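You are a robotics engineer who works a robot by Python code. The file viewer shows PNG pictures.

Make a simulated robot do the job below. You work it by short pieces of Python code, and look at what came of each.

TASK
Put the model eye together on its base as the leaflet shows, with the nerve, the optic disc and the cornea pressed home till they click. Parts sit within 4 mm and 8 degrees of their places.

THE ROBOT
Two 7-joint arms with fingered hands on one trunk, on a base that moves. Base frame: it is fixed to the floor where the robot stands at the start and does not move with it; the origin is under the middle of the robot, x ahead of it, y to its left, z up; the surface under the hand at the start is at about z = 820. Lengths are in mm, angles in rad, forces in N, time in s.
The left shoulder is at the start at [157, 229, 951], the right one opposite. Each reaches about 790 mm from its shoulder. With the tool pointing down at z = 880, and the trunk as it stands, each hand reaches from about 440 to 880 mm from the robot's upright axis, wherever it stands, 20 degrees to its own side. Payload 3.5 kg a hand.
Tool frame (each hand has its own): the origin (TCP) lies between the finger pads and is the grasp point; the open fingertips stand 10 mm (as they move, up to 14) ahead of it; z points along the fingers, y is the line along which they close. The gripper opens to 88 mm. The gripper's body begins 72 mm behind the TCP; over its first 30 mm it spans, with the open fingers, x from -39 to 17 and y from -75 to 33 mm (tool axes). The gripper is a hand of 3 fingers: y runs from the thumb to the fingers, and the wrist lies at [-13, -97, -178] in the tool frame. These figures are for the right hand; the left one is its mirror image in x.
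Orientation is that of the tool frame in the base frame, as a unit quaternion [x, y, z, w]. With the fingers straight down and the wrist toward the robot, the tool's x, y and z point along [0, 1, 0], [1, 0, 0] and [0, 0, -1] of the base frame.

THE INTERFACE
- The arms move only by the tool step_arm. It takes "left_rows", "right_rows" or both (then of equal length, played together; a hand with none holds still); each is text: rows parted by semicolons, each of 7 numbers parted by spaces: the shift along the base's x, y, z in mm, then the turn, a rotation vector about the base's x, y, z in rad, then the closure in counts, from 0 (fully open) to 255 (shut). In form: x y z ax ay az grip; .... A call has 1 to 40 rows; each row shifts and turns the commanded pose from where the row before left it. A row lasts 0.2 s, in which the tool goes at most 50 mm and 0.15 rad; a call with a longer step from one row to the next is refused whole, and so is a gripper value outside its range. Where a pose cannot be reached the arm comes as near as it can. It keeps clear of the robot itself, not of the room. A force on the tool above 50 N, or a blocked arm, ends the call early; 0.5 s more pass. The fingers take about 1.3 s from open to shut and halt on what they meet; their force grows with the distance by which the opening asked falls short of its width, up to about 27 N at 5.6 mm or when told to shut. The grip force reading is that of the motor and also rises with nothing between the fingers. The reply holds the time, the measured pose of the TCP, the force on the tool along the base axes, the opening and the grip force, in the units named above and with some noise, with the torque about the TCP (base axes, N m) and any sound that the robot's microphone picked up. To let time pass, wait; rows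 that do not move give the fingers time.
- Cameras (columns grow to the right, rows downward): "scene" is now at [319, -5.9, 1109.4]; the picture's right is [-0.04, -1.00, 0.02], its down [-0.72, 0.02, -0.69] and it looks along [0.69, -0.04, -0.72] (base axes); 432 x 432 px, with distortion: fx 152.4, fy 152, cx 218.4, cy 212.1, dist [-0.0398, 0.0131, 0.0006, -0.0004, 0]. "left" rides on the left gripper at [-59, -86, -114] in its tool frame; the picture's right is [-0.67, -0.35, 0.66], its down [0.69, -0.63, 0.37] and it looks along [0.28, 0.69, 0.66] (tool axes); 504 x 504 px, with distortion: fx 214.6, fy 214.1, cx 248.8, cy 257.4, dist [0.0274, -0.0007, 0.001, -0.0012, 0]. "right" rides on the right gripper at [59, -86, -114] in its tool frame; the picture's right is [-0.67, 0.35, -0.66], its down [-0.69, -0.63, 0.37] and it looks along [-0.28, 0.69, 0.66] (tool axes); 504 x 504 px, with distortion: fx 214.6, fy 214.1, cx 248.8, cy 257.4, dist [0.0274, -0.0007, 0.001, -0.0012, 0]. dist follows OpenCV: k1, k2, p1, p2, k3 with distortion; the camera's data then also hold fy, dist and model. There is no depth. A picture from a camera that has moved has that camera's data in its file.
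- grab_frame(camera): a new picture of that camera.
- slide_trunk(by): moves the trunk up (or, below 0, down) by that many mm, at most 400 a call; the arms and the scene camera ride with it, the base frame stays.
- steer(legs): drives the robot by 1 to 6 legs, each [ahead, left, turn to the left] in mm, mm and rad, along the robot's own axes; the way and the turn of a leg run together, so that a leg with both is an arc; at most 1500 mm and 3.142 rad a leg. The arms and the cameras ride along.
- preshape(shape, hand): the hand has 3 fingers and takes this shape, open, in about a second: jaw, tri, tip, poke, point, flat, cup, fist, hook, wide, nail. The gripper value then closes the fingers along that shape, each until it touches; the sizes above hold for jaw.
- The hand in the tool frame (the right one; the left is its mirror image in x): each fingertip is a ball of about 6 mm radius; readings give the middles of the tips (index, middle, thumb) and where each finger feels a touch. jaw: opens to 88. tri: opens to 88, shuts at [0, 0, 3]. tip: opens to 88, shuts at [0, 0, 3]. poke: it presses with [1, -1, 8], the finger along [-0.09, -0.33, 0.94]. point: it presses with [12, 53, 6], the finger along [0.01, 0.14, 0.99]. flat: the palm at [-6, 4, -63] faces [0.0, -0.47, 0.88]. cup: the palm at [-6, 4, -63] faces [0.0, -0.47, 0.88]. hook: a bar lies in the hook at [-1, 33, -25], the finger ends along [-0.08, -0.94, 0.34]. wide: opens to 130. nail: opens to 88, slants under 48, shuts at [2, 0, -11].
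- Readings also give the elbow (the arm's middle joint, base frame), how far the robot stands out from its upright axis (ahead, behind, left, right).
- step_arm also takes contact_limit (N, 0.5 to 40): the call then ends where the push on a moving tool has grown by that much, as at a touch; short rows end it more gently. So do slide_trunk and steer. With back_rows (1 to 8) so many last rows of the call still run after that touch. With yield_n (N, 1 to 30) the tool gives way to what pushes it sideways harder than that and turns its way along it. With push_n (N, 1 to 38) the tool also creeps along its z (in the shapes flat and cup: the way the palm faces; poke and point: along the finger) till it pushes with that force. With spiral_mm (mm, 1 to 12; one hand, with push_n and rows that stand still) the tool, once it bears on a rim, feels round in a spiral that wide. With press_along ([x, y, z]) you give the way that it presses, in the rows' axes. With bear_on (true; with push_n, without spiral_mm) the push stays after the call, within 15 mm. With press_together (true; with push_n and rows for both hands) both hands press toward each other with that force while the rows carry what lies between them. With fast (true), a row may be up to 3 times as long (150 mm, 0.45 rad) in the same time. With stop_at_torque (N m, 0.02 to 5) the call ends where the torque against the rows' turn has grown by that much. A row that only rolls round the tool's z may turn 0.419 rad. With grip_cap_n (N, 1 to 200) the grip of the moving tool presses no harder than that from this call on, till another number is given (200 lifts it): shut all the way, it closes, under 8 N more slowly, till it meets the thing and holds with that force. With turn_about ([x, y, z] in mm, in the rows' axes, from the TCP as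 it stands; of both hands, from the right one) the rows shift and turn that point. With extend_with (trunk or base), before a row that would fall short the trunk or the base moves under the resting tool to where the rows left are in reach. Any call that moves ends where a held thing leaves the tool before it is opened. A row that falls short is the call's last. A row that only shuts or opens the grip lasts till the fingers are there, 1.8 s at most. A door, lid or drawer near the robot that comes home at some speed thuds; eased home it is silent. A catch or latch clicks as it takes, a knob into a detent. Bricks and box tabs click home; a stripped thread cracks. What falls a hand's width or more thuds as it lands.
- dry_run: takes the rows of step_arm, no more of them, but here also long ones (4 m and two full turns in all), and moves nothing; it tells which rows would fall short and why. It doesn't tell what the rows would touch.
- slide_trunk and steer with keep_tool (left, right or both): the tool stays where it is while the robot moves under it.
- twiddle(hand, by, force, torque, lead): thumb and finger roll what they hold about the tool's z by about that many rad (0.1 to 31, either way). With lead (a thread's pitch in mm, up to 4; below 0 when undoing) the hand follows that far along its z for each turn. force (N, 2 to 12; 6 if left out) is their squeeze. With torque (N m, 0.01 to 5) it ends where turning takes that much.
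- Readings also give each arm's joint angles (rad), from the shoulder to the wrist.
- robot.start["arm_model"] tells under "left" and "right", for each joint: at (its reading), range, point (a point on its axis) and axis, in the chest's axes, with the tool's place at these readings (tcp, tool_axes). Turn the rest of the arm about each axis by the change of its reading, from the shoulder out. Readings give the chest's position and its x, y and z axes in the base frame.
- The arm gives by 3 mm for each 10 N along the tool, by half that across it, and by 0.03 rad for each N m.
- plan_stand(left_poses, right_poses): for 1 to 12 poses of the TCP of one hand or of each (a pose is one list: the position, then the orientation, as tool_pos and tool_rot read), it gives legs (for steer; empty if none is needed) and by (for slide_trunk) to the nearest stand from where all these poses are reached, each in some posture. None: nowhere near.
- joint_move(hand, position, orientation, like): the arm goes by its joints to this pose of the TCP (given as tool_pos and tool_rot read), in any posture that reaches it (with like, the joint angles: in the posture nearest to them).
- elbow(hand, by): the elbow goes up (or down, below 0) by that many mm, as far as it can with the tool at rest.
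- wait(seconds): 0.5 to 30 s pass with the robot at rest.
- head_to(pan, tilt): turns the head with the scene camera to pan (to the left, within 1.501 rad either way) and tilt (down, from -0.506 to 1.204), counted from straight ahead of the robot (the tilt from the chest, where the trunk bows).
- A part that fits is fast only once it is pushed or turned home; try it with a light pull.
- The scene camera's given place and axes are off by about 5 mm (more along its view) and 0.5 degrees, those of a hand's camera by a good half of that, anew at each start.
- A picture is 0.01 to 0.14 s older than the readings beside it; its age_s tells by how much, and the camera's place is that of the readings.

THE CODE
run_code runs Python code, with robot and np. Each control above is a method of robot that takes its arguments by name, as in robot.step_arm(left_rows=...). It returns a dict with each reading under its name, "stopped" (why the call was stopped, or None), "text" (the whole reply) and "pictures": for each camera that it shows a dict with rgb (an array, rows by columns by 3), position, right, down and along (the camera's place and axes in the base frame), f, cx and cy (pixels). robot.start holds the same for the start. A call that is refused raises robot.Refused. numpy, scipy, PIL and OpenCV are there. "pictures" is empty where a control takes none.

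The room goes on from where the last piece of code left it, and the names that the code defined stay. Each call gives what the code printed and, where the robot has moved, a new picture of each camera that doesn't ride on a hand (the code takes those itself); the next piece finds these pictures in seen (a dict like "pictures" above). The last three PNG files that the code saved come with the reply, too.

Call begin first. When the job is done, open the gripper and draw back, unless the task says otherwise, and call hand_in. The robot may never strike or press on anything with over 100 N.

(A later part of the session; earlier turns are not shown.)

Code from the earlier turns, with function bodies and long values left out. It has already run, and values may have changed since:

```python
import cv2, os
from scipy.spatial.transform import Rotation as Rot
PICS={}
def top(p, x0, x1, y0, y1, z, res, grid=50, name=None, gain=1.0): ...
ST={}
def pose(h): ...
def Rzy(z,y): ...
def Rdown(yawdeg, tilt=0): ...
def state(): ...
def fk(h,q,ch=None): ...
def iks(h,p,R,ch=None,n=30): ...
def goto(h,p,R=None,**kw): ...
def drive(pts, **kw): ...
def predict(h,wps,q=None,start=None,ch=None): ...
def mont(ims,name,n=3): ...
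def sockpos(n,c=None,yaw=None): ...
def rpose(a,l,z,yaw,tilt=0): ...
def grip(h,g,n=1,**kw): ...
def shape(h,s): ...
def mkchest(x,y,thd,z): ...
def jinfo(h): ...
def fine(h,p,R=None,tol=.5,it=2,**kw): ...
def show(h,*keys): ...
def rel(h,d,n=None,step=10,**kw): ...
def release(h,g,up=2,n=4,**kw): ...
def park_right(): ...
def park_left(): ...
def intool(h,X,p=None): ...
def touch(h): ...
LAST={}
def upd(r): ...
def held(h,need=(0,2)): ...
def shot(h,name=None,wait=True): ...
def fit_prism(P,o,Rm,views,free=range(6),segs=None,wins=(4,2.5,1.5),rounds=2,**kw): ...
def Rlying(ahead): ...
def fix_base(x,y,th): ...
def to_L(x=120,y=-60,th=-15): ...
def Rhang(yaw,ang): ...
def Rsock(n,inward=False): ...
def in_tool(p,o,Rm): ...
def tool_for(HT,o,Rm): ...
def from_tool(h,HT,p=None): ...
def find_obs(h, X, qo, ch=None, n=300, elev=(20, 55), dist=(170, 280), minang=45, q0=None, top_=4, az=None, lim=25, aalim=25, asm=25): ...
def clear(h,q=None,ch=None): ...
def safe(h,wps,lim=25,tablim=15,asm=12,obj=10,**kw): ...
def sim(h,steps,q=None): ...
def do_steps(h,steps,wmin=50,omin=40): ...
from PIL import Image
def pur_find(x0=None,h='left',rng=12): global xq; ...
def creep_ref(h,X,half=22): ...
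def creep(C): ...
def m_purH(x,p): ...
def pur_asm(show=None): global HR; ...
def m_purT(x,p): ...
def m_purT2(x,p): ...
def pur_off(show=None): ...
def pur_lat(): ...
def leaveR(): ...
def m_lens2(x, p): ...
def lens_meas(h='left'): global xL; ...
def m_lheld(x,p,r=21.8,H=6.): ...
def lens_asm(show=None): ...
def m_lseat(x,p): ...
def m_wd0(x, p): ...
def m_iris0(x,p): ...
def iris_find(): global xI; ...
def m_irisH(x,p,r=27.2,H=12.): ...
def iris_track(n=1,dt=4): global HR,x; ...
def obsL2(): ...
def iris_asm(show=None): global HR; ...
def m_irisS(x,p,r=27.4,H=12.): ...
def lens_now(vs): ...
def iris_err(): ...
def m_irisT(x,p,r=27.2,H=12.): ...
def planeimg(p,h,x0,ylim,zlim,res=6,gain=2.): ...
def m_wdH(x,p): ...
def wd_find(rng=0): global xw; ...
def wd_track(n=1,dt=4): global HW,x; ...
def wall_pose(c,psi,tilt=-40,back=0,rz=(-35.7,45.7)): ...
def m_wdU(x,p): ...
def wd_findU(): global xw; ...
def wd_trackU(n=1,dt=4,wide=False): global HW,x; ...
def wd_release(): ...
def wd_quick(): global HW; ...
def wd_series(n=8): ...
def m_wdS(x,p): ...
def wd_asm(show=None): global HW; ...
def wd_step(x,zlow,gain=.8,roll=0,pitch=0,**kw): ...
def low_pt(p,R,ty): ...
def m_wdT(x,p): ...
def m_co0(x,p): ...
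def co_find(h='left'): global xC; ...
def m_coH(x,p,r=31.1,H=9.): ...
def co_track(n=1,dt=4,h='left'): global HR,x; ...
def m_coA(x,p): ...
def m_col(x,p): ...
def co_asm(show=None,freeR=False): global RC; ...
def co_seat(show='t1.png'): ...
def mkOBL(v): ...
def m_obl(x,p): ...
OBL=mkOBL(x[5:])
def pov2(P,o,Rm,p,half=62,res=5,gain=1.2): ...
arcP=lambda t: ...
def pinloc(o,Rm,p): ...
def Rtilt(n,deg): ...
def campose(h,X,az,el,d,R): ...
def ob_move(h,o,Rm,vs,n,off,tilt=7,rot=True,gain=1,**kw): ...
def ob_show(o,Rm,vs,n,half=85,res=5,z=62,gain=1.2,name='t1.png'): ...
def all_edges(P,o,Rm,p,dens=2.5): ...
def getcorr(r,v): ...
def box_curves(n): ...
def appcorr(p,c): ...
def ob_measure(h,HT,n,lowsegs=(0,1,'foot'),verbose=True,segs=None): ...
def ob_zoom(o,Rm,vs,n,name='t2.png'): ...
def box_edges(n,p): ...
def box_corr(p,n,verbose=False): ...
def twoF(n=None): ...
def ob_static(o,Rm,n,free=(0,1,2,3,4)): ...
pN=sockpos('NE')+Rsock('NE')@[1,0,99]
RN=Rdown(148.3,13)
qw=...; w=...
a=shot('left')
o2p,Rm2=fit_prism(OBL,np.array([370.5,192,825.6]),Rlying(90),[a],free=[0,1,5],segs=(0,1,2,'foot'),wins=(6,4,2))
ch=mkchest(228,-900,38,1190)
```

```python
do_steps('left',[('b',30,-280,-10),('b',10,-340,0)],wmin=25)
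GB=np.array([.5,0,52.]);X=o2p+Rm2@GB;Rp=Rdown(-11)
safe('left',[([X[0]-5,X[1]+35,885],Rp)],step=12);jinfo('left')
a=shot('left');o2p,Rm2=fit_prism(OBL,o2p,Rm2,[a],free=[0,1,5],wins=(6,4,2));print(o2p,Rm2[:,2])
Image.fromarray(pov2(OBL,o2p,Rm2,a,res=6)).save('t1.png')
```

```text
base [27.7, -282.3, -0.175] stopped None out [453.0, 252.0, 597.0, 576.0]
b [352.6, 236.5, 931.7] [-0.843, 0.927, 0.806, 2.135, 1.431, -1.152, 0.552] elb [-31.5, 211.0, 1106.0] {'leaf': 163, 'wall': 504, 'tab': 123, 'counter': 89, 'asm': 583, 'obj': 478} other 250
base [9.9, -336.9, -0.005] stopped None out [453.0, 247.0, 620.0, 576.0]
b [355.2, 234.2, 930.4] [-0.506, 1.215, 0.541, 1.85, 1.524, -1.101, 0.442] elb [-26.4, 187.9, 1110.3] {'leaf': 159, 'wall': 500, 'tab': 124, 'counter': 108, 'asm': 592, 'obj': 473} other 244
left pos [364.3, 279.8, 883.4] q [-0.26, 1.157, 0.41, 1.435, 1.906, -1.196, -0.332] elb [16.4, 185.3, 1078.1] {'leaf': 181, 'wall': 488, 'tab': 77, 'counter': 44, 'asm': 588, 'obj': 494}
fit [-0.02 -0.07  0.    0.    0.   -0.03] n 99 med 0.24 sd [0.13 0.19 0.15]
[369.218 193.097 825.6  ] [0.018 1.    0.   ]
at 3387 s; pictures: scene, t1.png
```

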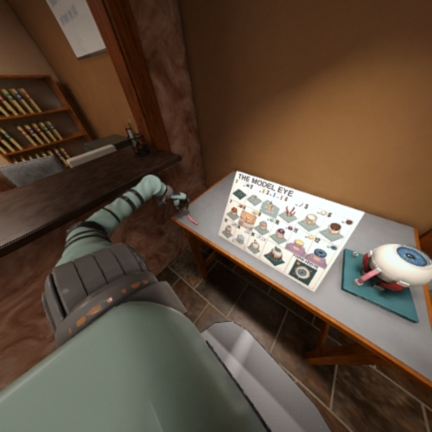

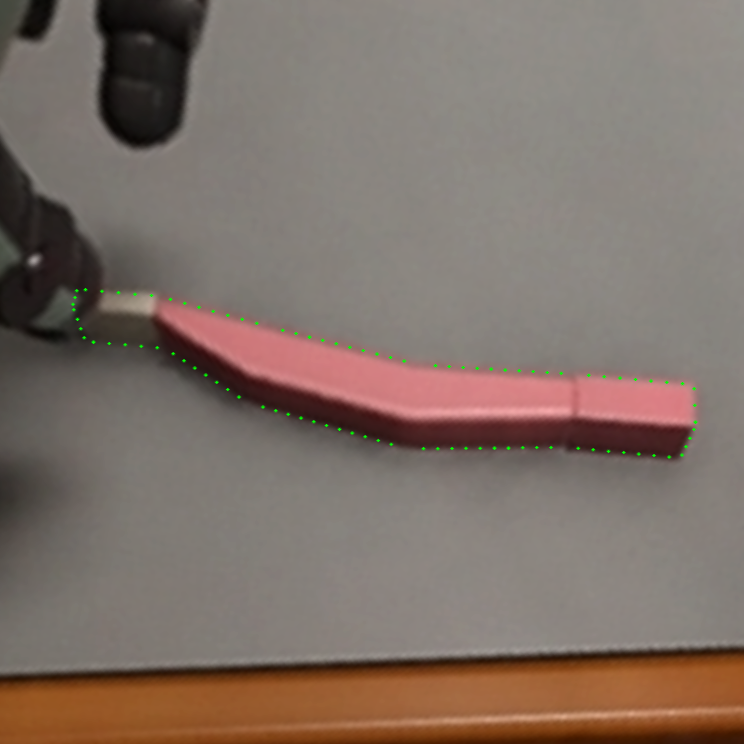

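```python
grip('left',190);X=o2p+Rm2@GB
print(predict('left',[([X[0],X[1],850],Rp),([X[0],X[1],831],Rp)]))
fine('left',[X[0],X[1],850],Rp,step=10);a=shot('left');o2p,Rm2=fit_prism(OBL,o2p,Rm2,[a],free=[0,1,5],segs=(0,1,'foot'));X=o2p+Rm2@GB;print(intool('left',X))
r=goto('left',np.r_[X[:2],830.3]-Rp.apply([-.5,-1,0]),Rp,step=3,contact_limit=2);state();show('left')
grip('left',255,n=6,grip_cap_n=4.5);held('left')
rel('left',[0,0,20],step=4);upd(robot.wait(seconds=2));held('left')
a=shot('left');o,Rm=fit_prism(OBL,o2p+[0,0,20],Rm2,[a],free=[0,1,3,4,5],segs=(0,1,'foot'),wins=(6,4,2));print(o,Rm.round(2));HB=in_tool(a,o,Rm)
Image.fromarray(pov2(OBL,o,Rm,a,res=6)).save('t1.png')
```

```text
({'leaf': 144, 'wall': 486, 'tab': 24, 'counter': 85, 'asm': 588, 'obj': 461, 'err': 0.0}, array([-0.224,  1.06 ,  0.297,  1.484,  1.747, -1.083, -0.315]))
fit [-0.  0.  0.  0.  0. -0.] n 47 med 0.23 sd [0.19 0.12 0.43]
[ 0.16   0.599 23.902]
left pos [369.1, 244.1, 830.9] F [0.5, 0.2, -0.3] T [-0.02, -0.01, 0.01] open 23.0 gf 0.0 tips [[0.1, 16.3, 2.8], [6.7, -2.4, -40.0], [0.7, -17.3, 1.5]]
   open 6.9 gf 4.3 F [0.7, 0.6, -0.4] tips [[-0.2, 8.1, 3.3], [7.0, -3.1, -45.5], [0.4, -10.3, 1.4]] touch [[-0.7, 4.0, 2.6], None, [-0.2, -5.9, 2.5]]
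   open 6.8 gf 4.1 F [0.3, 0.3, -0.4] tips [[-0.2, 8.1, 3.3], [7.0, -3.1, -45.5], [0.4, -10.3, 1.4]] touch [[-0.9, 3.7, 3.4], None, [-1.2, -6.2, 2.0]]
fit [-0.01 -0.    0.   -0.04 -0.21 -0.04] n 47 med 0.23 sd [0.3  0.18 2.03 3.06 1.61]
[368.348 193.294 845.6  ] [[-1.   -0.03  0.05]
 [ 0.05  0.01  1.  ]
 [-0.03  1.   -0.01]]
at 3400 s; pictures: scene, t1.png
```

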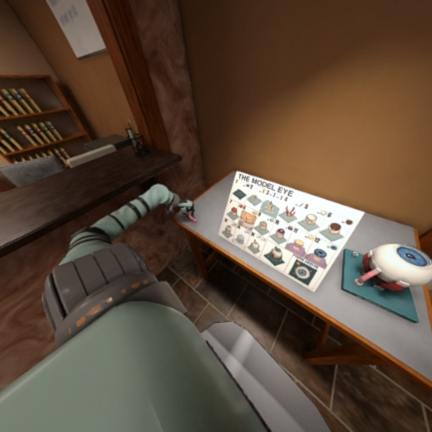

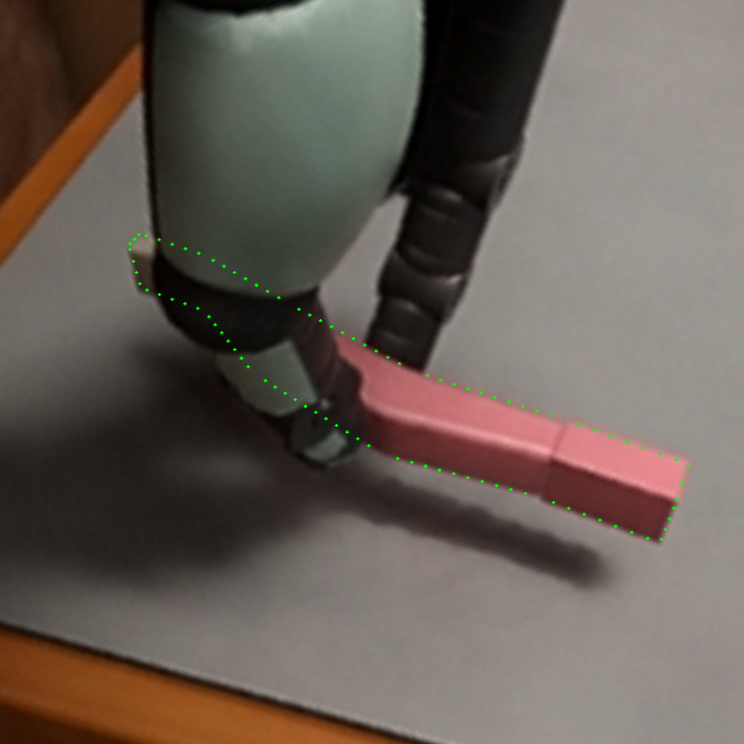

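```python
oL=np.array([505,-580,827.5]);RL=Rlying(125);pL,RpL=tool_for(HB,oL,RL);print(pL,RpL.as_matrix().round(2))
RpL=Rdown(np.degrees(np.arctan2(*RpL.apply([0,1,0])[[1,0]])));print(RpL.as_matrix().round(2))
steps=[('h',[400,200,1000],Rdown(-11)),('h',[470,170,1150],Rdown(-5,3)),('h',[560,40,1165],Rdown(0,5)),('r',-30,-450,0),('r',-30,-910,0),('h',[pL[0],pL[1],960],Rdown(15)),('b',100,-930,25),('h',pL+[0,0,10],RpL),('b',200,-920,38)]
q=sim('left',steps)
s=[(('h',)+tuple(x[1:])) for x in steps[:3]]
print(predict('left',[x[1:] for x in steps[:3]]))
upd(robot.wait(seconds=5));held('left')
a=shot('left');o,Rm=from_tool('left',HB,a);o2_,Rm2_=fit_prism(OBL,o,Rm,[a],free=[0,1,2],segs=(0,1,'foot'));print(o2_-o)
```

```text
[ 474.241 -538.994  834.375] [[-0.45  0.89 -0.03]
 [ 0.89  0.45 -0.02]
 [-0.   -0.04 -1.  ]]
[[-0.45  0.89  0.  ]
 [ 0.89  0.45  0.  ]
 [ 0.    0.   -1.  ]]
h [  10. -337.   -0. 1188.] [ 400.  200. 1000.] {'leaf': 105, 'wall': 461, 'tab': 81, 'asm': 588, 'obj': 410} err 0.0 [-0.34  1.4   0.52  1.75  1.93 -1.23  0.13] elb [  23.  204. 1150.]
h [  10. -337.   -0. 1188.] [ 470.  170. 1150.] {'leaf': 87, 'wall': 394, 'tab': 230, 'asm': 586, 'obj': 397} err 0.001 [-0.15  1.85  0.42  1.6   2.17 -1.21  0.35] elb [  83.  192. 1271.]
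h [  10. -337.   -0. 1188.] [ 560.   40. 1165.] {'leaf': 65, 'wall': 320, 'tab': 306, 'asm': 461, 'obj': 292} err 0.0 [-0.47  2.49  0.4   1.56  2.35 -0.67  0.51] elb [ 169.   86. 1392.]
r [ -30. -450.    0. 1188.] [ 518.  -70. 1165.] {'leaf': 70, 'wall': 329, 'tab': 308, 'asm': 364, 'obj': 249} err 0 [-0.47  2.49  0.4   1.56  2.35 -0.67  0.51] elb [ 127.  -27. 1392.]
r [ -30. -910.    0. 1188.] [ 518. -530. 1165.] {'leaf': 70, 'wall': 382, 'tab': 308, 'asm': 146, 'obj': 232} err 0 [-0.47  2.49  0.4   1.56  2.35 -0.67  0.51] elb [ 127. -487. 1392.]
h [ -30. -910.    0. 1188.] [ 474. -539.  960.] {'leaf': 167, 'wall': 390, 'tab': 153, 'asm': 20, 'obj': 358} err 0.001 [-0.92  2.56  0.48  1.82  1.19 -0.52  1.79] elb [ 183. -486. 1339.]
b [ 100. -930.   25. 1188.] [ 474. -539.  960.] {'leaf': 164, 'wall': 426, 'tab': 153, 'asm': 28, 'obj': 358} err 0.103 [-1.14  2.56  0.99  1.96  1.18 -0.68  1.56] elb [ 129. -448. 1311.]
h [ 100. -930.   25. 1188.] [ 474. -539.  844.] {'leaf': 135, 'wall': 468, 'tab': 115, 'asm': 58, 'obj': 360} err 0.369 [-1.14  2.56  0.77  2.05  0.78 -0.65  2.09] elb [ 126. -444. 1306.]
b [ 200. -920.   38. 1188.] [ 474. -539.  844.] {'leaf': 134, 'wall': 505, 'tab': 116, 'asm': 88, 'obj': 362} err 0.392 [-1.14  2.56  0.81  2.2   0.67 -0.65  2.05] elb [ 117. -441. 1307.]
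({'leaf': 65, 'wall': 320, 'tab': 81, 'counter': 92, 'asm': 461, 'obj': 292, 'err': 0.001}, array([-0.466,  2.502,  0.397,  1.561,  2.357, -0.666,  0.499]))
   open 8.4 gf 5.0 F [0.4, 0.1, 0.1] tips [[-0.2, 8.1, 3.3], [7.0, -2.0, -47.3], [0.4, -10.3, 1.4]] touch [[-0.9, 4.8, 3.1], None, [-0.4, -6.7, 1.6]]
fit [-0.05  0.    0.06  0.    0.    0.  ] n 47 med 0.16 sd [1.19 0.16 1.58]
[-0.509  0.084  1.142]
at 3406 s; pictures: scene
```

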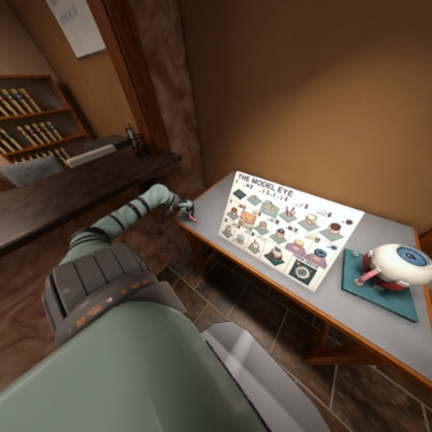

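```python
steps=[('h',[420,190,990],Rdown(-11)),('e',-90),('h',[490,170,1150],Rdown(-5,3)),('e',-80),('h',[580,60,1165],Rdown(0,5)),('e',-60),('r',-30,-450,0),('r',-40,-930,0),('h',[pL[0],pL[1],960],Rdown(15)),('b',100,-930,25),('h',pL+[0,0,10],RpL),('b',200,-920,38)]
q=sim('left',steps)
```

```text
h [  10. -337.   -0. 1188.] [420. 190. 990.] {'leaf': 90, 'wall': 443, 'tab': 79, 'asm': 587, 'obj': 390} err 0.0 [-0.22  1.41  0.38  1.73  1.88 -1.21  0.16] elb [  42.  204. 1144.]
e [  10. -337.   -0. 1188.] [420. 190. 990.] {'leaf': 90, 'wall': 443, 'tab': 176, 'asm': 583, 'obj': 390} err 0 [ 0.01  1.09  0.51  1.75  1.78 -1.67  0.27] elb [  67.  177. 1055.]
h [  10. -337.   -0. 1188.] [ 490.  170. 1150.] {'leaf': 77, 'wall': 374, 'tab': 202, 'asm': 576, 'obj': 382} err 0.001 [ 0.5   1.44  0.2   1.57  1.95 -1.75  0.57] elb [ 142.  194. 1170.]
e [  10. -337.   -0. 1188.] [ 490.  170. 1150.] {'leaf': 90, 'wall': 374, 'tab': 212, 'asm': 570, 'obj': 395} err 0 [ 0.74  0.99  0.51  1.59  1.87 -2.46  0.79] elb [ 225.  139. 1090.]
h [  10. -337.   -0. 1188.] [ 580.   60. 1165.] {'leaf': 66, 'wall': 298, 'tab': 214, 'asm': 472, 'obj': 301} err 0.0 [ 1.01  0.81  0.21  1.56  1.54 -2.34  0.95] elb [ 296.   79. 1104.]
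e [  10. -337.   -0. 1188.] [ 580.   60. 1165.] {'leaf': 66, 'wall': 298, 'tab': 211, 'asm': 453, 'obj': 301} err 0 [ 1.09  0.56  0.46  1.56  1.38 -2.61  0.9 ] elb [ 327.   17. 1089.]
r [ -30. -450.    0. 1188.] [ 538.  -50. 1165.] {'leaf': 69, 'wall': 307, 'tab': 211, 'asm': 380, 'obj': 249} err 0 [ 1.09  0.56  0.46  1.56  1.38 -2.61  0.9 ] elb [ 286.  -94. 1089.]
r [ -40. -930.    0. 1188.] [ 528. -530. 1165.] {'leaf': 70, 'wall': 364, 'tab': 211, 'asm': 146, 'obj': 226} err 0 [ 1.09  0.56  0.46  1.56  1.38 -2.61  0.9 ] elb [ 276. -574. 1089.]
h [ -40. -930.    0. 1188.] [ 474. -539.  960.] {'leaf': 167, 'wall': 383, 'tab': 69, 'asm': 18, 'obj': 357} err 0.0 [ 0.54  0.37  0.36  1.86  0.96 -2.18  0.86] elb [ 165. -587.  948.]
b [ 100. -930.   25. 1188.] [ 474. -539.  960.] {'leaf': 167, 'wall': 426, 'tab': 55, 'asm': 28, 'obj': 358} err 0.0 [ 0.58  0.14  0.05  2.    1.01 -2.29  0.86] elb [ 182. -601.  933.]
h [ 100. -930.   25. 1188.] [ 474. -539.  844.] {'leaf': 155, 'wall': 428, 'tab': 27, 'asm': 27, 'obj': 351} err 0.0 [ 0.38  0.17 -0.13  1.86  0.58 -1.77  0.85] elb [ 123. -611.  906.]
b [ 200. -920.   38. 1188.] [ 474. -539.  844.] {'leaf': 155, 'wall': 433, 'tab': 15, 'asm': 28, 'obj': 351} err 0.001 [ 0.28  0.13 -0.27  2.02  0.63 -1.82  0.78] elb [ 133. -633.  894.]
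at 3406 s; pictures: none, as the robot has not moved
```

```python
do_steps('left',[('h',[420,190,990],Rdown(-11)),('e',-80),('h',[490,170,1150],Rdown(-5,3)),('e',-50),('h',[580,60,1165],Rdown(0,5))]);held('left')
upd(robot.head_to(pan=.4,tilt=.7))
sim('left',[('r',-30,-450,0),('r',-40,-930,0),('h',[pL[0],pL[1],960],Rdown(15)),('b',100,-930,25),('h',pL+[0,0,10],RpL)]);jinfo('right')
s=shot('scene');Image.fromarray(cv2.resize(s['rgb'],(864,864),interpolation=cv2.INTER_CUBIC)).save('t1.png')
```

```text
h [419.6, 190.2, 988.8] [-0.246, 1.408, 0.405, 1.738, 1.885, -1.194, 0.147] elb [39.8, 202.8, 1146.0] {'leaf': 92, 'wall': 445, 'tab': 184, 'counter': 125, 'asm': 588, 'obj': 393} other 243
e [419.2, 190.2, 988.7] [-0.042, 1.147, 0.494, 1.751, 1.799, -1.578, 0.246] elb [55.0, 182.4, 1069.3] {'leaf': 92, 'wall': 446, 'tab': 184, 'counter': 122, 'asm': 585, 'obj': 393} other 242
h [493.6, 172.5, 1150.3] [0.473, 1.501, 0.162, 1.564, 1.979, -1.649, 0.529] elb [131.4, 194.8, 1184.3] {'leaf': 93, 'wall': 374, 'tab': 304, 'counter': 166, 'asm': 576, 'obj': 398} other 242
e [493.6, 172.4, 1150.2] [0.576, 1.271, 0.319, 1.573, 1.901, -1.983, 0.634] elb [169.4, 178.0, 1134.4] {'leaf': 94, 'wall': 374, 'tab': 256, 'counter': 163, 'asm': 575, 'obj': 399} other 244
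h [578.9, 57.7, 1166.0] [0.993, 1.122, -0.106, 1.576, 1.681, -1.986, 0.969] elb [254.4, 134.4, 1147.7] {'leaf': 71, 'wall': 304, 'tab': 271, 'counter': 222, 'asm': 473, 'obj': 302} other 243
   open 9.1 gf 4.4 F [0.2, 0.0, -0.2] tips [[-0.2, 8.1, 3.3], [7.0, -2.0, -47.3], [-1.0, -10.9, 2.7]] touch [[-1.5, 5.2, 3.5], None, [-0.4, -6.7, 1.9]]
r [ -30. -450.    0. 1186.] [ 533.  -52. 1167.] {'leaf': 73, 'wall': 312, 'tab': 271, 'asm': 379, 'obj': 252} err 0 [ 0.99  1.12 -0.11  1.58  1.68 -1.99  0.97] elb [ 213.   24. 1150.]
r [ -40. -930.    0. 1186.] [ 523. -532. 1167.] {'leaf': 72, 'wall': 370, 'tab': 271, 'asm': 148, 'obj': 230} err 0 [ 0.99  1.12 -0.11  1.58  1.68 -1.99  0.97] elb [ 203. -456. 1150.]
h [ -40. -930.    0. 1186.] [ 474. -539.  960.] {'leaf': 168, 'wall': 386, 'tab': 153, 'asm': 19, 'obj': 358} err 0.0 [ 0.48  1.   -0.13  1.86  1.24 -1.76  1.23] elb [ 127. -449. 1042.]
b [ 100. -930.   25. 1186.] [ 474. -539.  960.] {'leaf': 167, 'wall': 426, 'tab': 140, 'asm': 28, 'obj': 358} err 0.0 [ 0.7   0.77 -0.42  2.01  1.26 -1.87  1.24] elb [ 135. -454. 1018.]
h [ 100. -930.   25. 1186.] [ 474. -539.  844.] {'leaf': 155, 'wall': 428, 'tab': 37, 'asm': 27, 'obj': 351} err 0.0 [ 0.53  0.63 -0.54  1.87  0.82 -1.66  1.3 ] elb [ 112. -493.  966.]
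right pos [437.2, -538.7, 1236.8] q [1.185, 1.501, -0.361, 2.135, 2.129, -1.4, 0.764] elb [194.0, -844.6, 1244.7] {'leaf': 256, 'wall': 481, 'tab': 314, 'counter': 898, 'asm': 243, 'obj': 473}
at 3421 s; pictures: scene, t1.png
```

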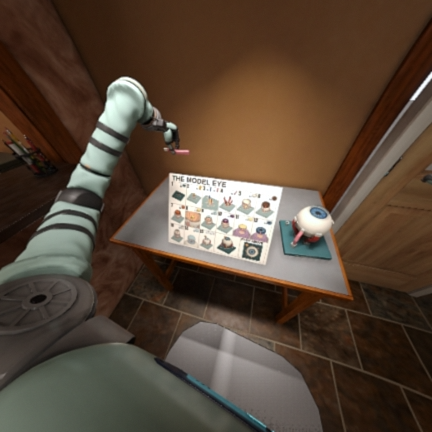

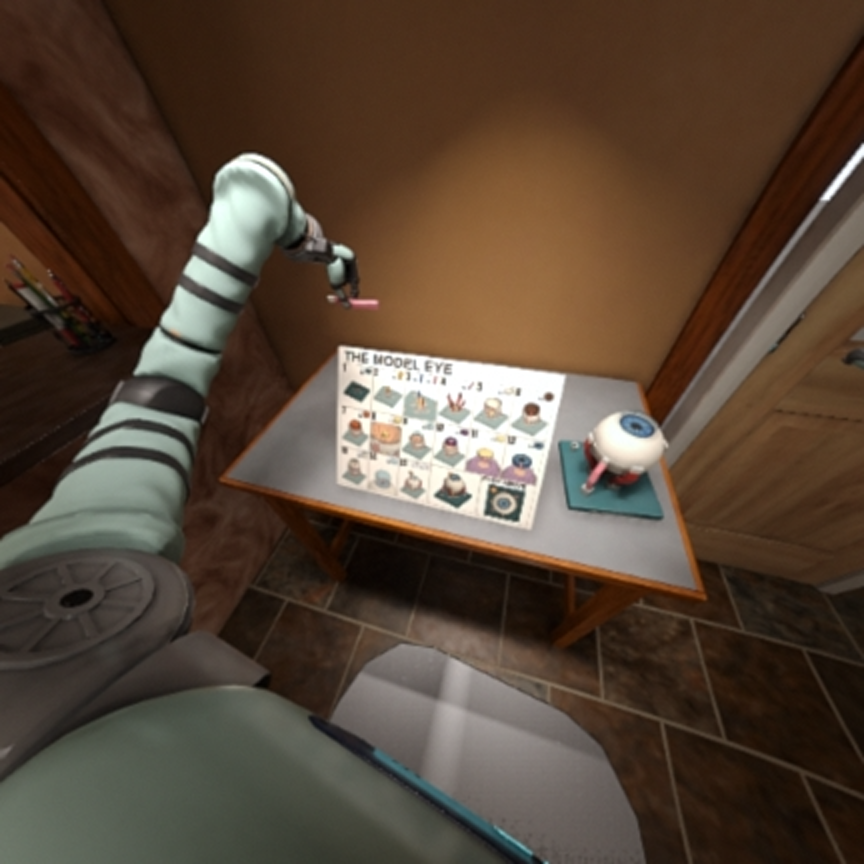

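```python
do_steps('left',[('r',-20,-450,0),('r',-20,-880,0)]);held('left')
upd(robot.head_to(pan=.2,tilt=.7))
steps=[('h',[pL[0],pL[1],1060],Rdown(8,2)),('h',[pL[0],pL[1],940],Rdown(15)),('b',100,-920,25)]
sim('left',steps+[('h',pL+[0,0,10],RpL)])
do_steps('left',steps);held('left')
a=shot('left');o,Rm=from_tool('left',HB,a);o,Rm=fit_prism(OBL,o,Rm,[a],free=[0,1,5],segs=(0,1,'foot'));HB=in_tool(a,o,Rm)
Image.fromarray(np.hstack([top(a,380,620,-660,-420,820,3,grid=25,gain=1.2),cv2.resize(a['rgb'],(720,720))])).save('t1.png')
```

```text
base [-19.3, -449.9, -0.001] stopped None out [597.0, 242.0, 545.0, 578.0]
r [548.0, -54.2, 1166.8] [0.993, 1.122, -0.106, 1.576, 1.681, -1.986, 0.969] elb [225.0, 23.2, 1152.1] {'leaf': 79, 'wall': 347, 'tab': 272, 'counter': 326, 'asm': 377, 'obj': 248} other 277
base [-20.0, -884.3, 0.0] stopped None out [597.0, 243.0, 549.0, 574.0]
r [546.0, -489.9, 1166.0] [0.993, 1.122, -0.106, 1.576, 1.681, -1.986, 0.969] elb [225.8, -410.0, 1150.9] {'leaf': 162, 'wall': 375, 'tab': 272, 'counter': 751, 'asm': 148, 'obj': 367} other 314
   open 6.0 gf 4.4 F [0.4, -0.1, 0.3] tips [[-0.2, 8.1, 3.3], [7.0, -2.0, -47.3], [0.6, -10.7, 2.4]] touch [[-1.1, 5.3, 2.7], None, [-1.4, -6.2, 2.9]]
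h [ -20. -884.    0. 1186.] [ 474. -539. 1060.] {'leaf': 164, 'wall': 387, 'tab': 222, 'asm': 53, 'obj': 366} err 0.0 [ 0.65  1.15 -0.14  2.03  1.56 -1.95  1.39] elb [ 168. -387. 1101.]
h [ -20. -884.    0. 1186.] [ 474. -539.  940.] {'leaf': 165, 'wall': 424, 'tab': 133, 'asm': 28, 'obj': 358} err 0.0 [ 0.46  0.98 -0.23  1.99  1.19 -1.8   1.4 ] elb [ 144. -408. 1033.]
b [ 100. -920.   25. 1186.] [ 474. -539.  940.] {'leaf': 165, 'wall': 426, 'tab': 133, 'asm': 28, 'obj': 358} err 0.0 [ 0.68  0.76 -0.47  2.01  1.19 -1.82  1.25] elb [ 131. -448. 1013.]
h [ 100. -920.   25. 1186.] [ 474. -539.  844.] {'leaf': 155, 'wall': 429, 'tab': 37, 'asm': 27, 'obj': 351} err 0.0 [ 0.54  0.64 -0.57  1.89  0.82 -1.68  1.35] elb [ 115. -482.  968.]
h [473.4, -537.0, 1061.0] [0.634, 1.173, -0.126, 2.042, 1.569, -1.939, 1.395] elb [162.0, -382.5, 1103.2] {'leaf': 185, 'wall': 427, 'tab': 225, 'counter': 714, 'asm': 56, 'obj': 378} other 314
h [474.9, -540.5, 939.1] [0.44, 0.981, -0.246, 1.991, 1.157, -1.773, 1.401] elb [139.4, -406.8, 1038.1] {'leaf': 165, 'wall': 428, 'tab': 132, 'counter': 734, 'asm': 30, 'obj': 359} other 320
base [101.2, -919.5, 0.429] stopped None out [538.0, 263.0, 491.0, 578.0]
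b [475.4, -540.8, 939.8] [0.661, 0.766, -0.494, 2.016, 1.161, -1.785, 1.246] elb [129.2, -447.9, 1020.6] {'leaf': 169, 'wall': 426, 'tab': 134, 'counter': 774, 'asm': 31, 'obj': 361} other 322
   open 6.5 gf 4.9 F [0.0, 0.0, 0.6] tips [[-0.2, 8.1, 3.3], [7.0, -2.0, -47.3], [0.6, -10.7, 2.4]] touch [[-1.0, 5.0, 3.5], None, [-1.3, -5.9, 3.3]]
fit [-0.   -0.    0.    0.    0.   -0.01] n 47 med 0.19 sd [0.23 0.15 0.44]
at 3441 s; pictures: scene, t1.png
```

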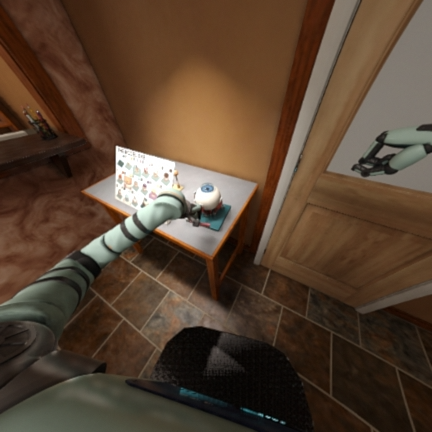

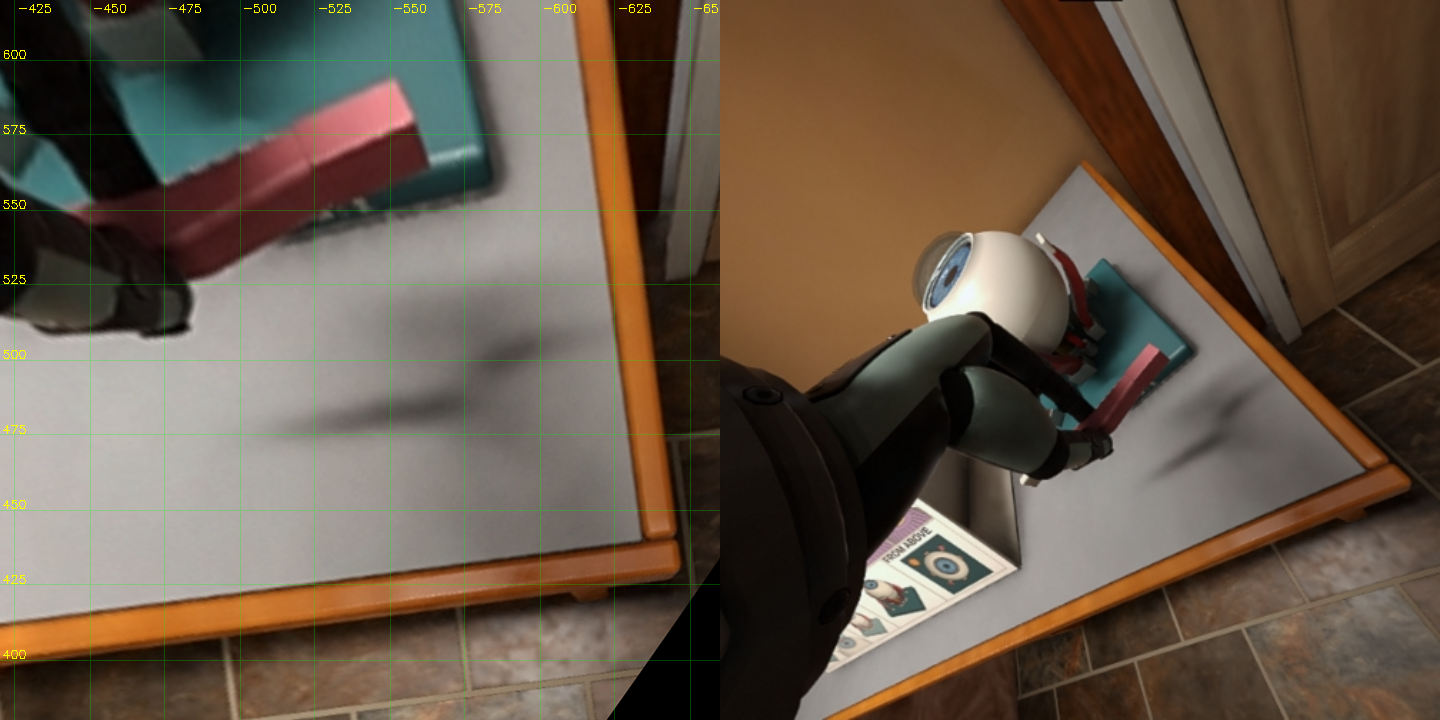

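```python
oL=np.array([516,-580,827.5]);RL=Rlying(128);pL,RpL=tool_for(HB,oL,RL);RpL=Rdown(np.degrees(np.arctan2(*RpL.apply([0,1,0])[[1,0]])));print(pL)
safe('left',[(np.r_[pL[:2],842],RpL)],step=12,contact_limit=3);held('left')
r=goto('left',np.r_[pL[:2],830],RpL,step=1.5,contact_limit=1.8);state();show('left')
release('left',195,up=0,n=5);state();touch('left')
rel('left',[0,0,45],step=8,contact_limit=3)
a=shot('left');o1,Rm1=fit_prism(OBL,np.r_[oL[:2],825.6],RL,[a],free=[0,1,5],segs=(0,1,2,'foot'),wins=(8,4,2));print(o1,Rm1[:,2])
Image.fromarray(pov2(OBL,o1,Rm1,a,res=6)).save('t1.png')
```

```text
[ 482.977 -538.052  834.316]
   open 6.5 gf 4.2 F [-0.9, 0.2, -0.7] tips [[-0.2, 8.1, 3.3], [7.0, -2.0, -47.3], [0.6, -10.7, 2.4]] touch [[-0.7, 5.2, 3.4], None, [-0.9, -6.7, 3.0]]
STOPPED: stopped in row 8 (left hand): the force on the tool changed by as much as was asked; the commanded pose now lies on the row's line, as far along as the tool got
left pos [484.8, -539.0, 832.0] F [0.0, 0.1, 0.7] T [0.01, 0.01, -0.02] open 6.6 gf 4.3 tips [[-0.2, 8.1, 3.3], [7.0, -2.0, -47.3], [0.6, -10.7, 2.4]]
   open 19.8 gf 0.1 F [-0.4, -0.4, -0.5] tips [[0.2, 16.0, 2.8], [8.0, -2.9, -40.6], [-0.2, -17.8, 2.9]] touch None
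fit [0.   0.   0.   0.   0.   0.01] n 67 med 0.16 sd [0.16 0.14 0.22]
[ 518.876 -578.202  825.6  ] [-0.651  0.759  0.   ]
at 3454 s; pictures: scene, t1.png
```

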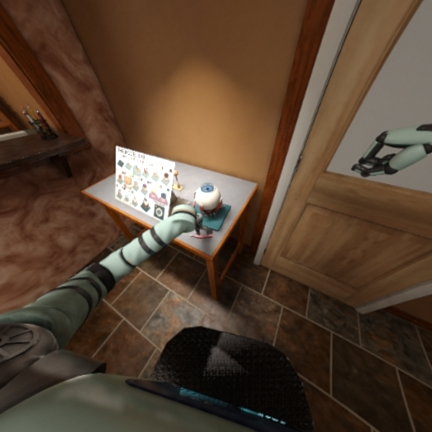

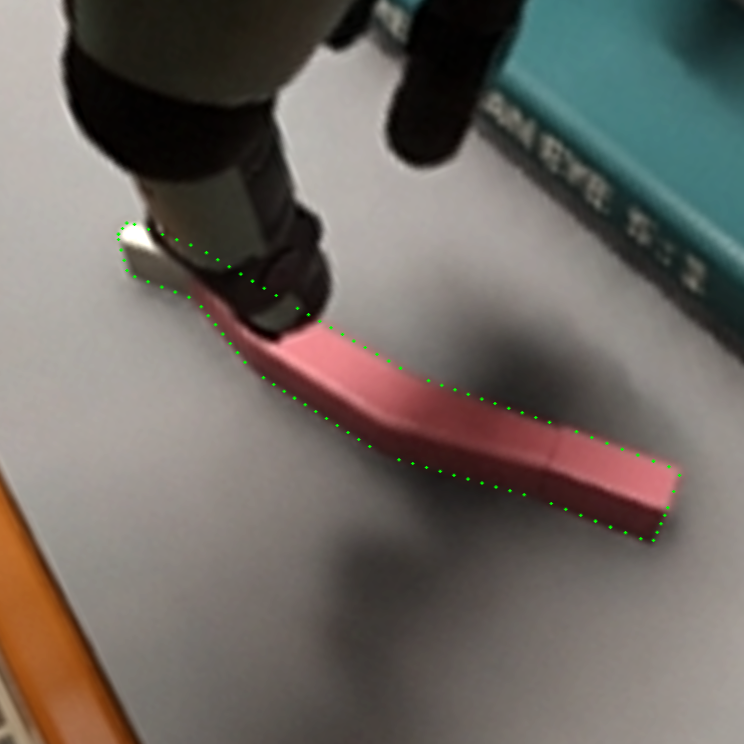

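```python
safe('left',[([480,-520,1060],Rdown(20,5))]);shape('left','fist');park_left();jinfo('left')
drive([('m',228,-900),('t',38)]);fix_base(228,-900,38);upd(robot.head_to(pan=0,tilt=.7));jinfo('right')
shape('right','tip');grip('right',205)
PINO=np.array([-10.,0,96.3]);X=o1+Rm1@PINO;Rp=Rzy([0,0,-1],-Rm1[:,0]);print(X)
steps=[('h',[560,-620,1130],Rdown(55,8)),('h',[X[0],X[1]-20,1030],Rp),('h',[X[0],X[1],831],Rp),('h',[475,-555,885],Rp),('h',[475,-570,890],Rdown(90)),('h',[470,-575,890],Rdown(140)),('h',[470,-575,895],Rhang(140,30)),('h',[470,-575,900],Rhang(140,60)),('h',[490,-590,1000],Rhang(140,20)),('h',[640,-640,1030],Rdown(140,8))]
q=sim('right',steps)
```

```text
left pos [421.0, -585.5, 1234.3] q [1.215, 1.004, -0.185, 2.147, 2.115, -2.182, 1.396] elb [175.3, -408.4, 1183.9] {'leaf': 315, 'wall': 466, 'tab': 306, 'counter': 745, 'asm': 252, 'obj': 529}
base [222.2, -897.8, 0.669] stopped None out [460.0, 246.0, 511.0, 578.0]
right pos [686.7, -794.1, 1236.4] q [1.155, 1.497, -0.365, 2.143, 2.105, -1.377, 0.754] elb [683.4, -1189.3, 1247.5] {'leaf': 444, 'wall': 192, 'tab': 323, 'counter': 1201, 'asm': 307, 'obj': 619}
[ 463.784 -498.586  825.6  ]
h [ 222. -898.   38. 1195.] [ 560. -620. 1130.] {'leaf': 237, 'wall': 170, 'tab': 325, 'asm': 119, 'obj': 428} err 0.0 [ 1.69  0.76 -1.12  2.11  1.61 -1.86  2.01] elb [ 691. -940. 1263.]
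h [ 222. -898.   38. 1195.] [ 464. -519. 1030.] {'leaf': 142, 'wall': 208, 'tab': 222, 'asm': 41, 'obj': 342} err 0.0 [ 1.77  0.19 -1.35  1.59  1.62 -1.93  2.36] elb [ 592. -802. 1231.]
h [ 222. -898.   38. 1195.] [ 464. -499.  831.] {'leaf': 106, 'wall': 292, 'tab': 24, 'asm': 38, 'obj': 316} err 0.0 [ 1.43 -0.04 -1.6   1.22  1.13 -1.56  2.22] elb [ 550. -795. 1106.]
h [ 222. -898.   38. 1195.] [ 475. -555.  885.] {'leaf': 134, 'wall': 276, 'tab': 51, 'asm': 33, 'obj': 337} err 0.0 [ 1.49  0.18 -1.56  1.64  1.26 -1.79  2.42] elb [ 606. -823. 1139.]
h [ 222. -898.   38. 1195.] [ 475. -570.  890.] {'leaf': 157, 'wall': 222, 'tab': 79, 'asm': 40, 'obj': 359} err 0.0 [ 1.48  0.44 -1.59  1.8   1.04 -1.02  1.35] elb [ 660. -878. 1158.]
h [ 222. -898.   38. 1195.] [ 470. -575.  890.] {'leaf': 161, 'wall': 218, 'tab': 83, 'asm': 45, 'obj': 382} err 0.001 [ 1.54  0.44 -1.63  1.54  2.06 -0.71 -0.41] elb [ 658. -873. 1174.]
h [ 222. -898.   38. 1195.] [ 470. -575.  895.] {'leaf': 186, 'wall': 210, 'tab': 83, 'asm': 68, 'obj': 416} err 0.0 [ 1.49  0.51 -1.67  1.9   0.78 -0.7   0.45] elb [ 671. -895. 1164.]
h [ 222. -898.   38. 1195.] [ 470. -575.  900.] {'leaf': 187, 'wall': 210, 'tab': 75, 'asm': 93, 'obj': 419} err 0.001 [ 1.17  0.49 -1.6   2.02  0.08 -1.06  0.54] elb [ 659. -933. 1071.]
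h [ 222. -898.   38. 1195.] [ 490. -590. 1000.] {'leaf': 195, 'wall': 196, 'tab': 105, 'asm': 92, 'obj': 419} err 0.001 [ 1.85  0.68 -1.71  1.95  1.5  -0.53  0.07] elb [ 674. -912. 1285.]
h [ 222. -898.   38. 1195.] [ 640. -640. 1030.] {'leaf': 222, 'wall': 146, 'tab': 200, 'asm': 51, 'obj': 414} err 0.001 [ 1.59  0.91 -1.45  1.49  2.72 -1.15 -0.85] elb [ 709. -990. 1236.]
at 3466 s; pictures: scene
```

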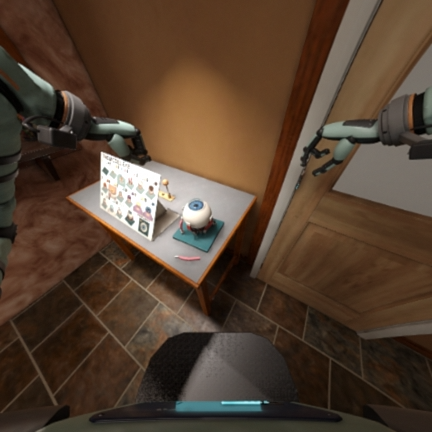

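```python
safe('left',[rpose(440,400,1235,-10,10)]);jinfo('left')
do_steps('right',[('h',[560,-620,1130],Rdown(55,8)),('h',[X[0],X[1]-20,1030],Rp),('h',[X[0],X[1]-10,885],Rp)])
a=shot('right');o1r,Rm1r=fit_prism(OBL,o1,Rm1,[a],free=[0,1,5],segs=(0,1,'foot'),wins=(6,4,2));print(o1r,Rm1r[:,2])
Image.fromarray(np.hstack([pov2(OBL,o1r,Rm1r,a,res=6),cv2.resize(a['rgb'],(744,744),interpolation=cv2.INTER_CUBIC)])).save('t1.png')
```

```text
left pos [319.9, -309.7, 1238.0] q [0.737, 1.229, 0.391, 1.906, 2.15, -2.299, 1.098] elb [55.3, -388.2, 1152.3] {'leaf': 267, 'wall': 610, 'tab': 272, 'counter': 703, 'asm': 336, 'obj': 435}
h [560.3, -619.9, 1130.6] [1.709, 0.745, -1.121, 2.112, 1.628, -1.878, 2.032] elb [692.6, -939.2, 1266.6] {'leaf': 238, 'wall': 191, 'tab': 328, 'counter': 1009, 'asm': 121, 'obj': 430} other 266
h [464.6, -518.2, 1027.7] [1.766, 0.175, -1.346, 1.587, 1.616, -1.934, 2.363] elb [592.7, -804.2, 1228.3] {'leaf': 144, 'wall': 291, 'tab': 220, 'counter': 901, 'asm': 44, 'obj': 344} other 266
h [463.0, -509.3, 885.6] [1.518, 0.031, -1.529, 1.398, 1.258, -1.707, 2.306] elb [573.1, -801.2, 1138.7] {'leaf': 119, 'wall': 312, 'tab': 79, 'counter': 903, 'asm': 41, 'obj': 327} other 266
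fit [ 0.03 -0.06  0.    0.    0.   -0.07] n 47 med 0.18 sd [0.42 0.38 0.36]
[ 516.697 -576.726  825.6  ] [-0.656  0.755  0.   ]
at 3478 s; pictures: scene, t1.png
```

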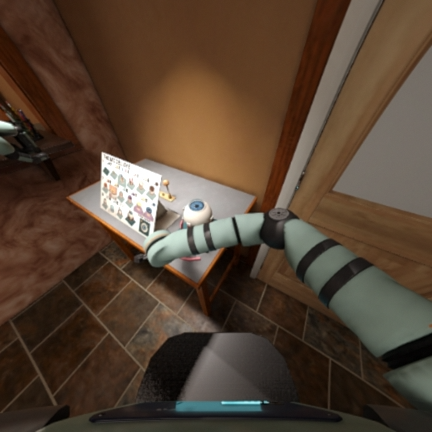

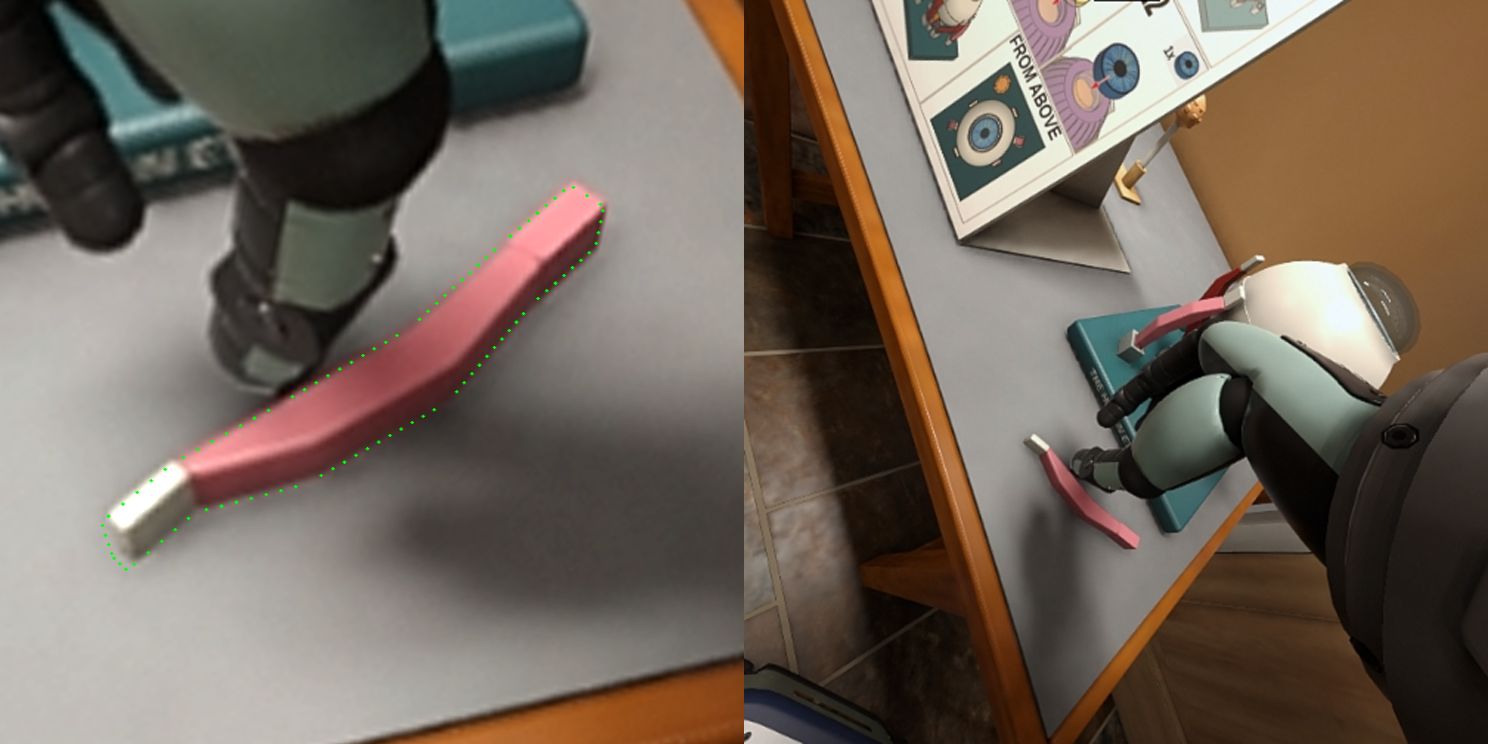

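```python
o1,Rm1=fit_prism(OBL,o1r,Rm1r,[a],free=[0,1,5],wins=(4,2));print(o1,Rm1[:,2])
X=o1+Rm1@PINO;Rp=Rzy([0,0,-1],-Rm1[:,0])
fine('right',[X[0],X[1],850],Rp,step=10);a=shot('right');o1,Rm1=fit_prism(OBL,o1,Rm1,[a],free=[0,1,5],segs=(0,1,'foot'),prior=lambda x:x[5]*1.);X=o1+Rm1@PINO;print(o1,intool('right',X));touch('right')
im1=pov2(OBL,o1,Rm1,a,res=6)
r=goto('right',np.r_[X[:2],830.3]-Rp.apply([0.3,-.8,0]),Rp,step=3,contact_limit=2);state();show('right');touch('right')
a=shot('right');print(intool('right',X))
mont([im1,pov2(OBL,o1,Rm1,a,res=6)],'t1.png',2)
```

```text
fit [-0.02  0.03  0.    0.    0.   -0.01] n 98 med 0.14 sd [0.19 0.19 0.13]
[ 517.818 -577.994  825.6  ] [-0.656  0.754  0.   ]
fit [-0.01  0.    0.    0.    0.   -0.02] n 48 med 0.16 sd [0.4  0.38 0.26]
[ 516.879 -577.681  825.6  ] [ 1.186 -1.095 23.698]
   open 15.8 gf 0.1 F [-0.2, 0.3, 0.1] tips [[-0.2, 14.2, 3.9], [-7.1, -3.3, -38.8], [0.1, -15.5, 3.7]] touch None
right pos [461.3, -496.6, 830.8] F [-0.3, -0.2, 0.4] T [-0.01, 0.0, -0.01] open 15.8 gf 0.1 tips [[-0.2, 14.2, 3.9], [-7.1, -3.3, -38.8], [0.1, -15.5, 3.7]]
   open 15.8 gf 0.1 F [-0.3, -0.2, 0.4] tips [[-0.2, 14.2, 3.9], [-7.1, -3.3, -38.8], [0.1, -15.5, 3.7]] touch None
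[-1.375 -1.157  5.198]
at 3485 s; pictures: scene, t1.png
```

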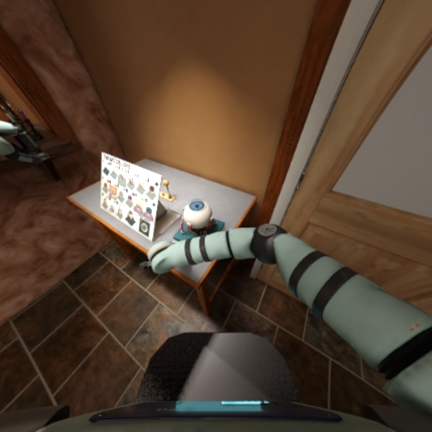

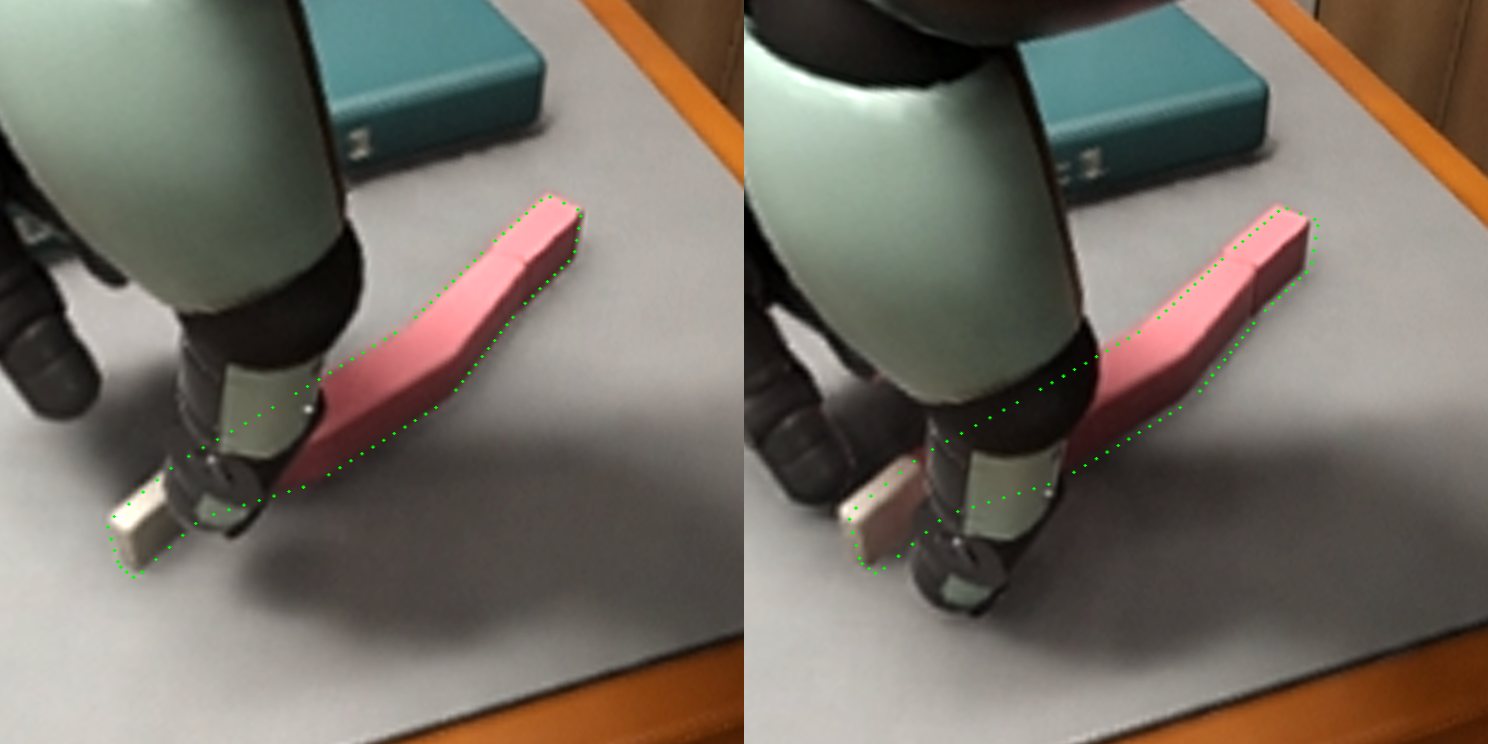

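```python
p,R=pose('right');r=rel('right',R.apply([-1.6,0,0])+[0,0,-.6],step=1,contact_limit=2);state();show('right')
a=shot('right');o1,Rm1=fit_prism(OBL,o1,Rm1,[a],free=[0,1,5],segs=(0,1,4,'tip','foot'),prior=lambda x:x[5]*1.);X=o1+Rm1@PINO;print(intool('right',X))
grip('right',255,n=6,grip_cap_n=1.5);held('right')
a=shot('right');o1,Rm1=fit_prism(OBL,o1,Rm1,[a],free=[0,1,5],segs=(0,1,'tip','foot'));t=LAST['right_touch'];PT=(np.array(t[0])+np.array(t[2]))/2;print(PT,pinloc(o1,Rm1,a))
Image.fromarray(pov2(OBL,o1,Rm1,a,res=7)).save('t1.png')
```

```text
right pos [461.9, -497.8, 831.6] F [0.5, -0.2, 1.5] T [0.01, 0.01, -0.06] open 18.5 gf 0.1 tips [[0.2, 13.3, 3.4], [-7.1, -3.3, -38.8], [0.1, -15.5, 3.7]]
fit [-0.01 -0.01  0.    0.    0.   -0.05] n 61 med 0.19 sd [0.23 0.23 0.15]
[-0.262 -1.169  6.201]
   open 0.0 gf 1.4 F [0.5, 0.1, 1.6] tips [[0.6, 5.0, 3.4], [-7.3, -2.6, -41.9], [0.1, -8.7, 1.9]] touch [[0.8, 0.7, 3.8], None, [0.9, -4.7, 3.8]]
fit [-0.    0.01  0.    0.    0.    0.01] n 52 med 0.25 sd [0.2  0.26 0.34]
[ 1.35 -2.05  4.  ] [-11.8   2.1  97.9]
at 3490 s; pictures: scene, t1.png
```

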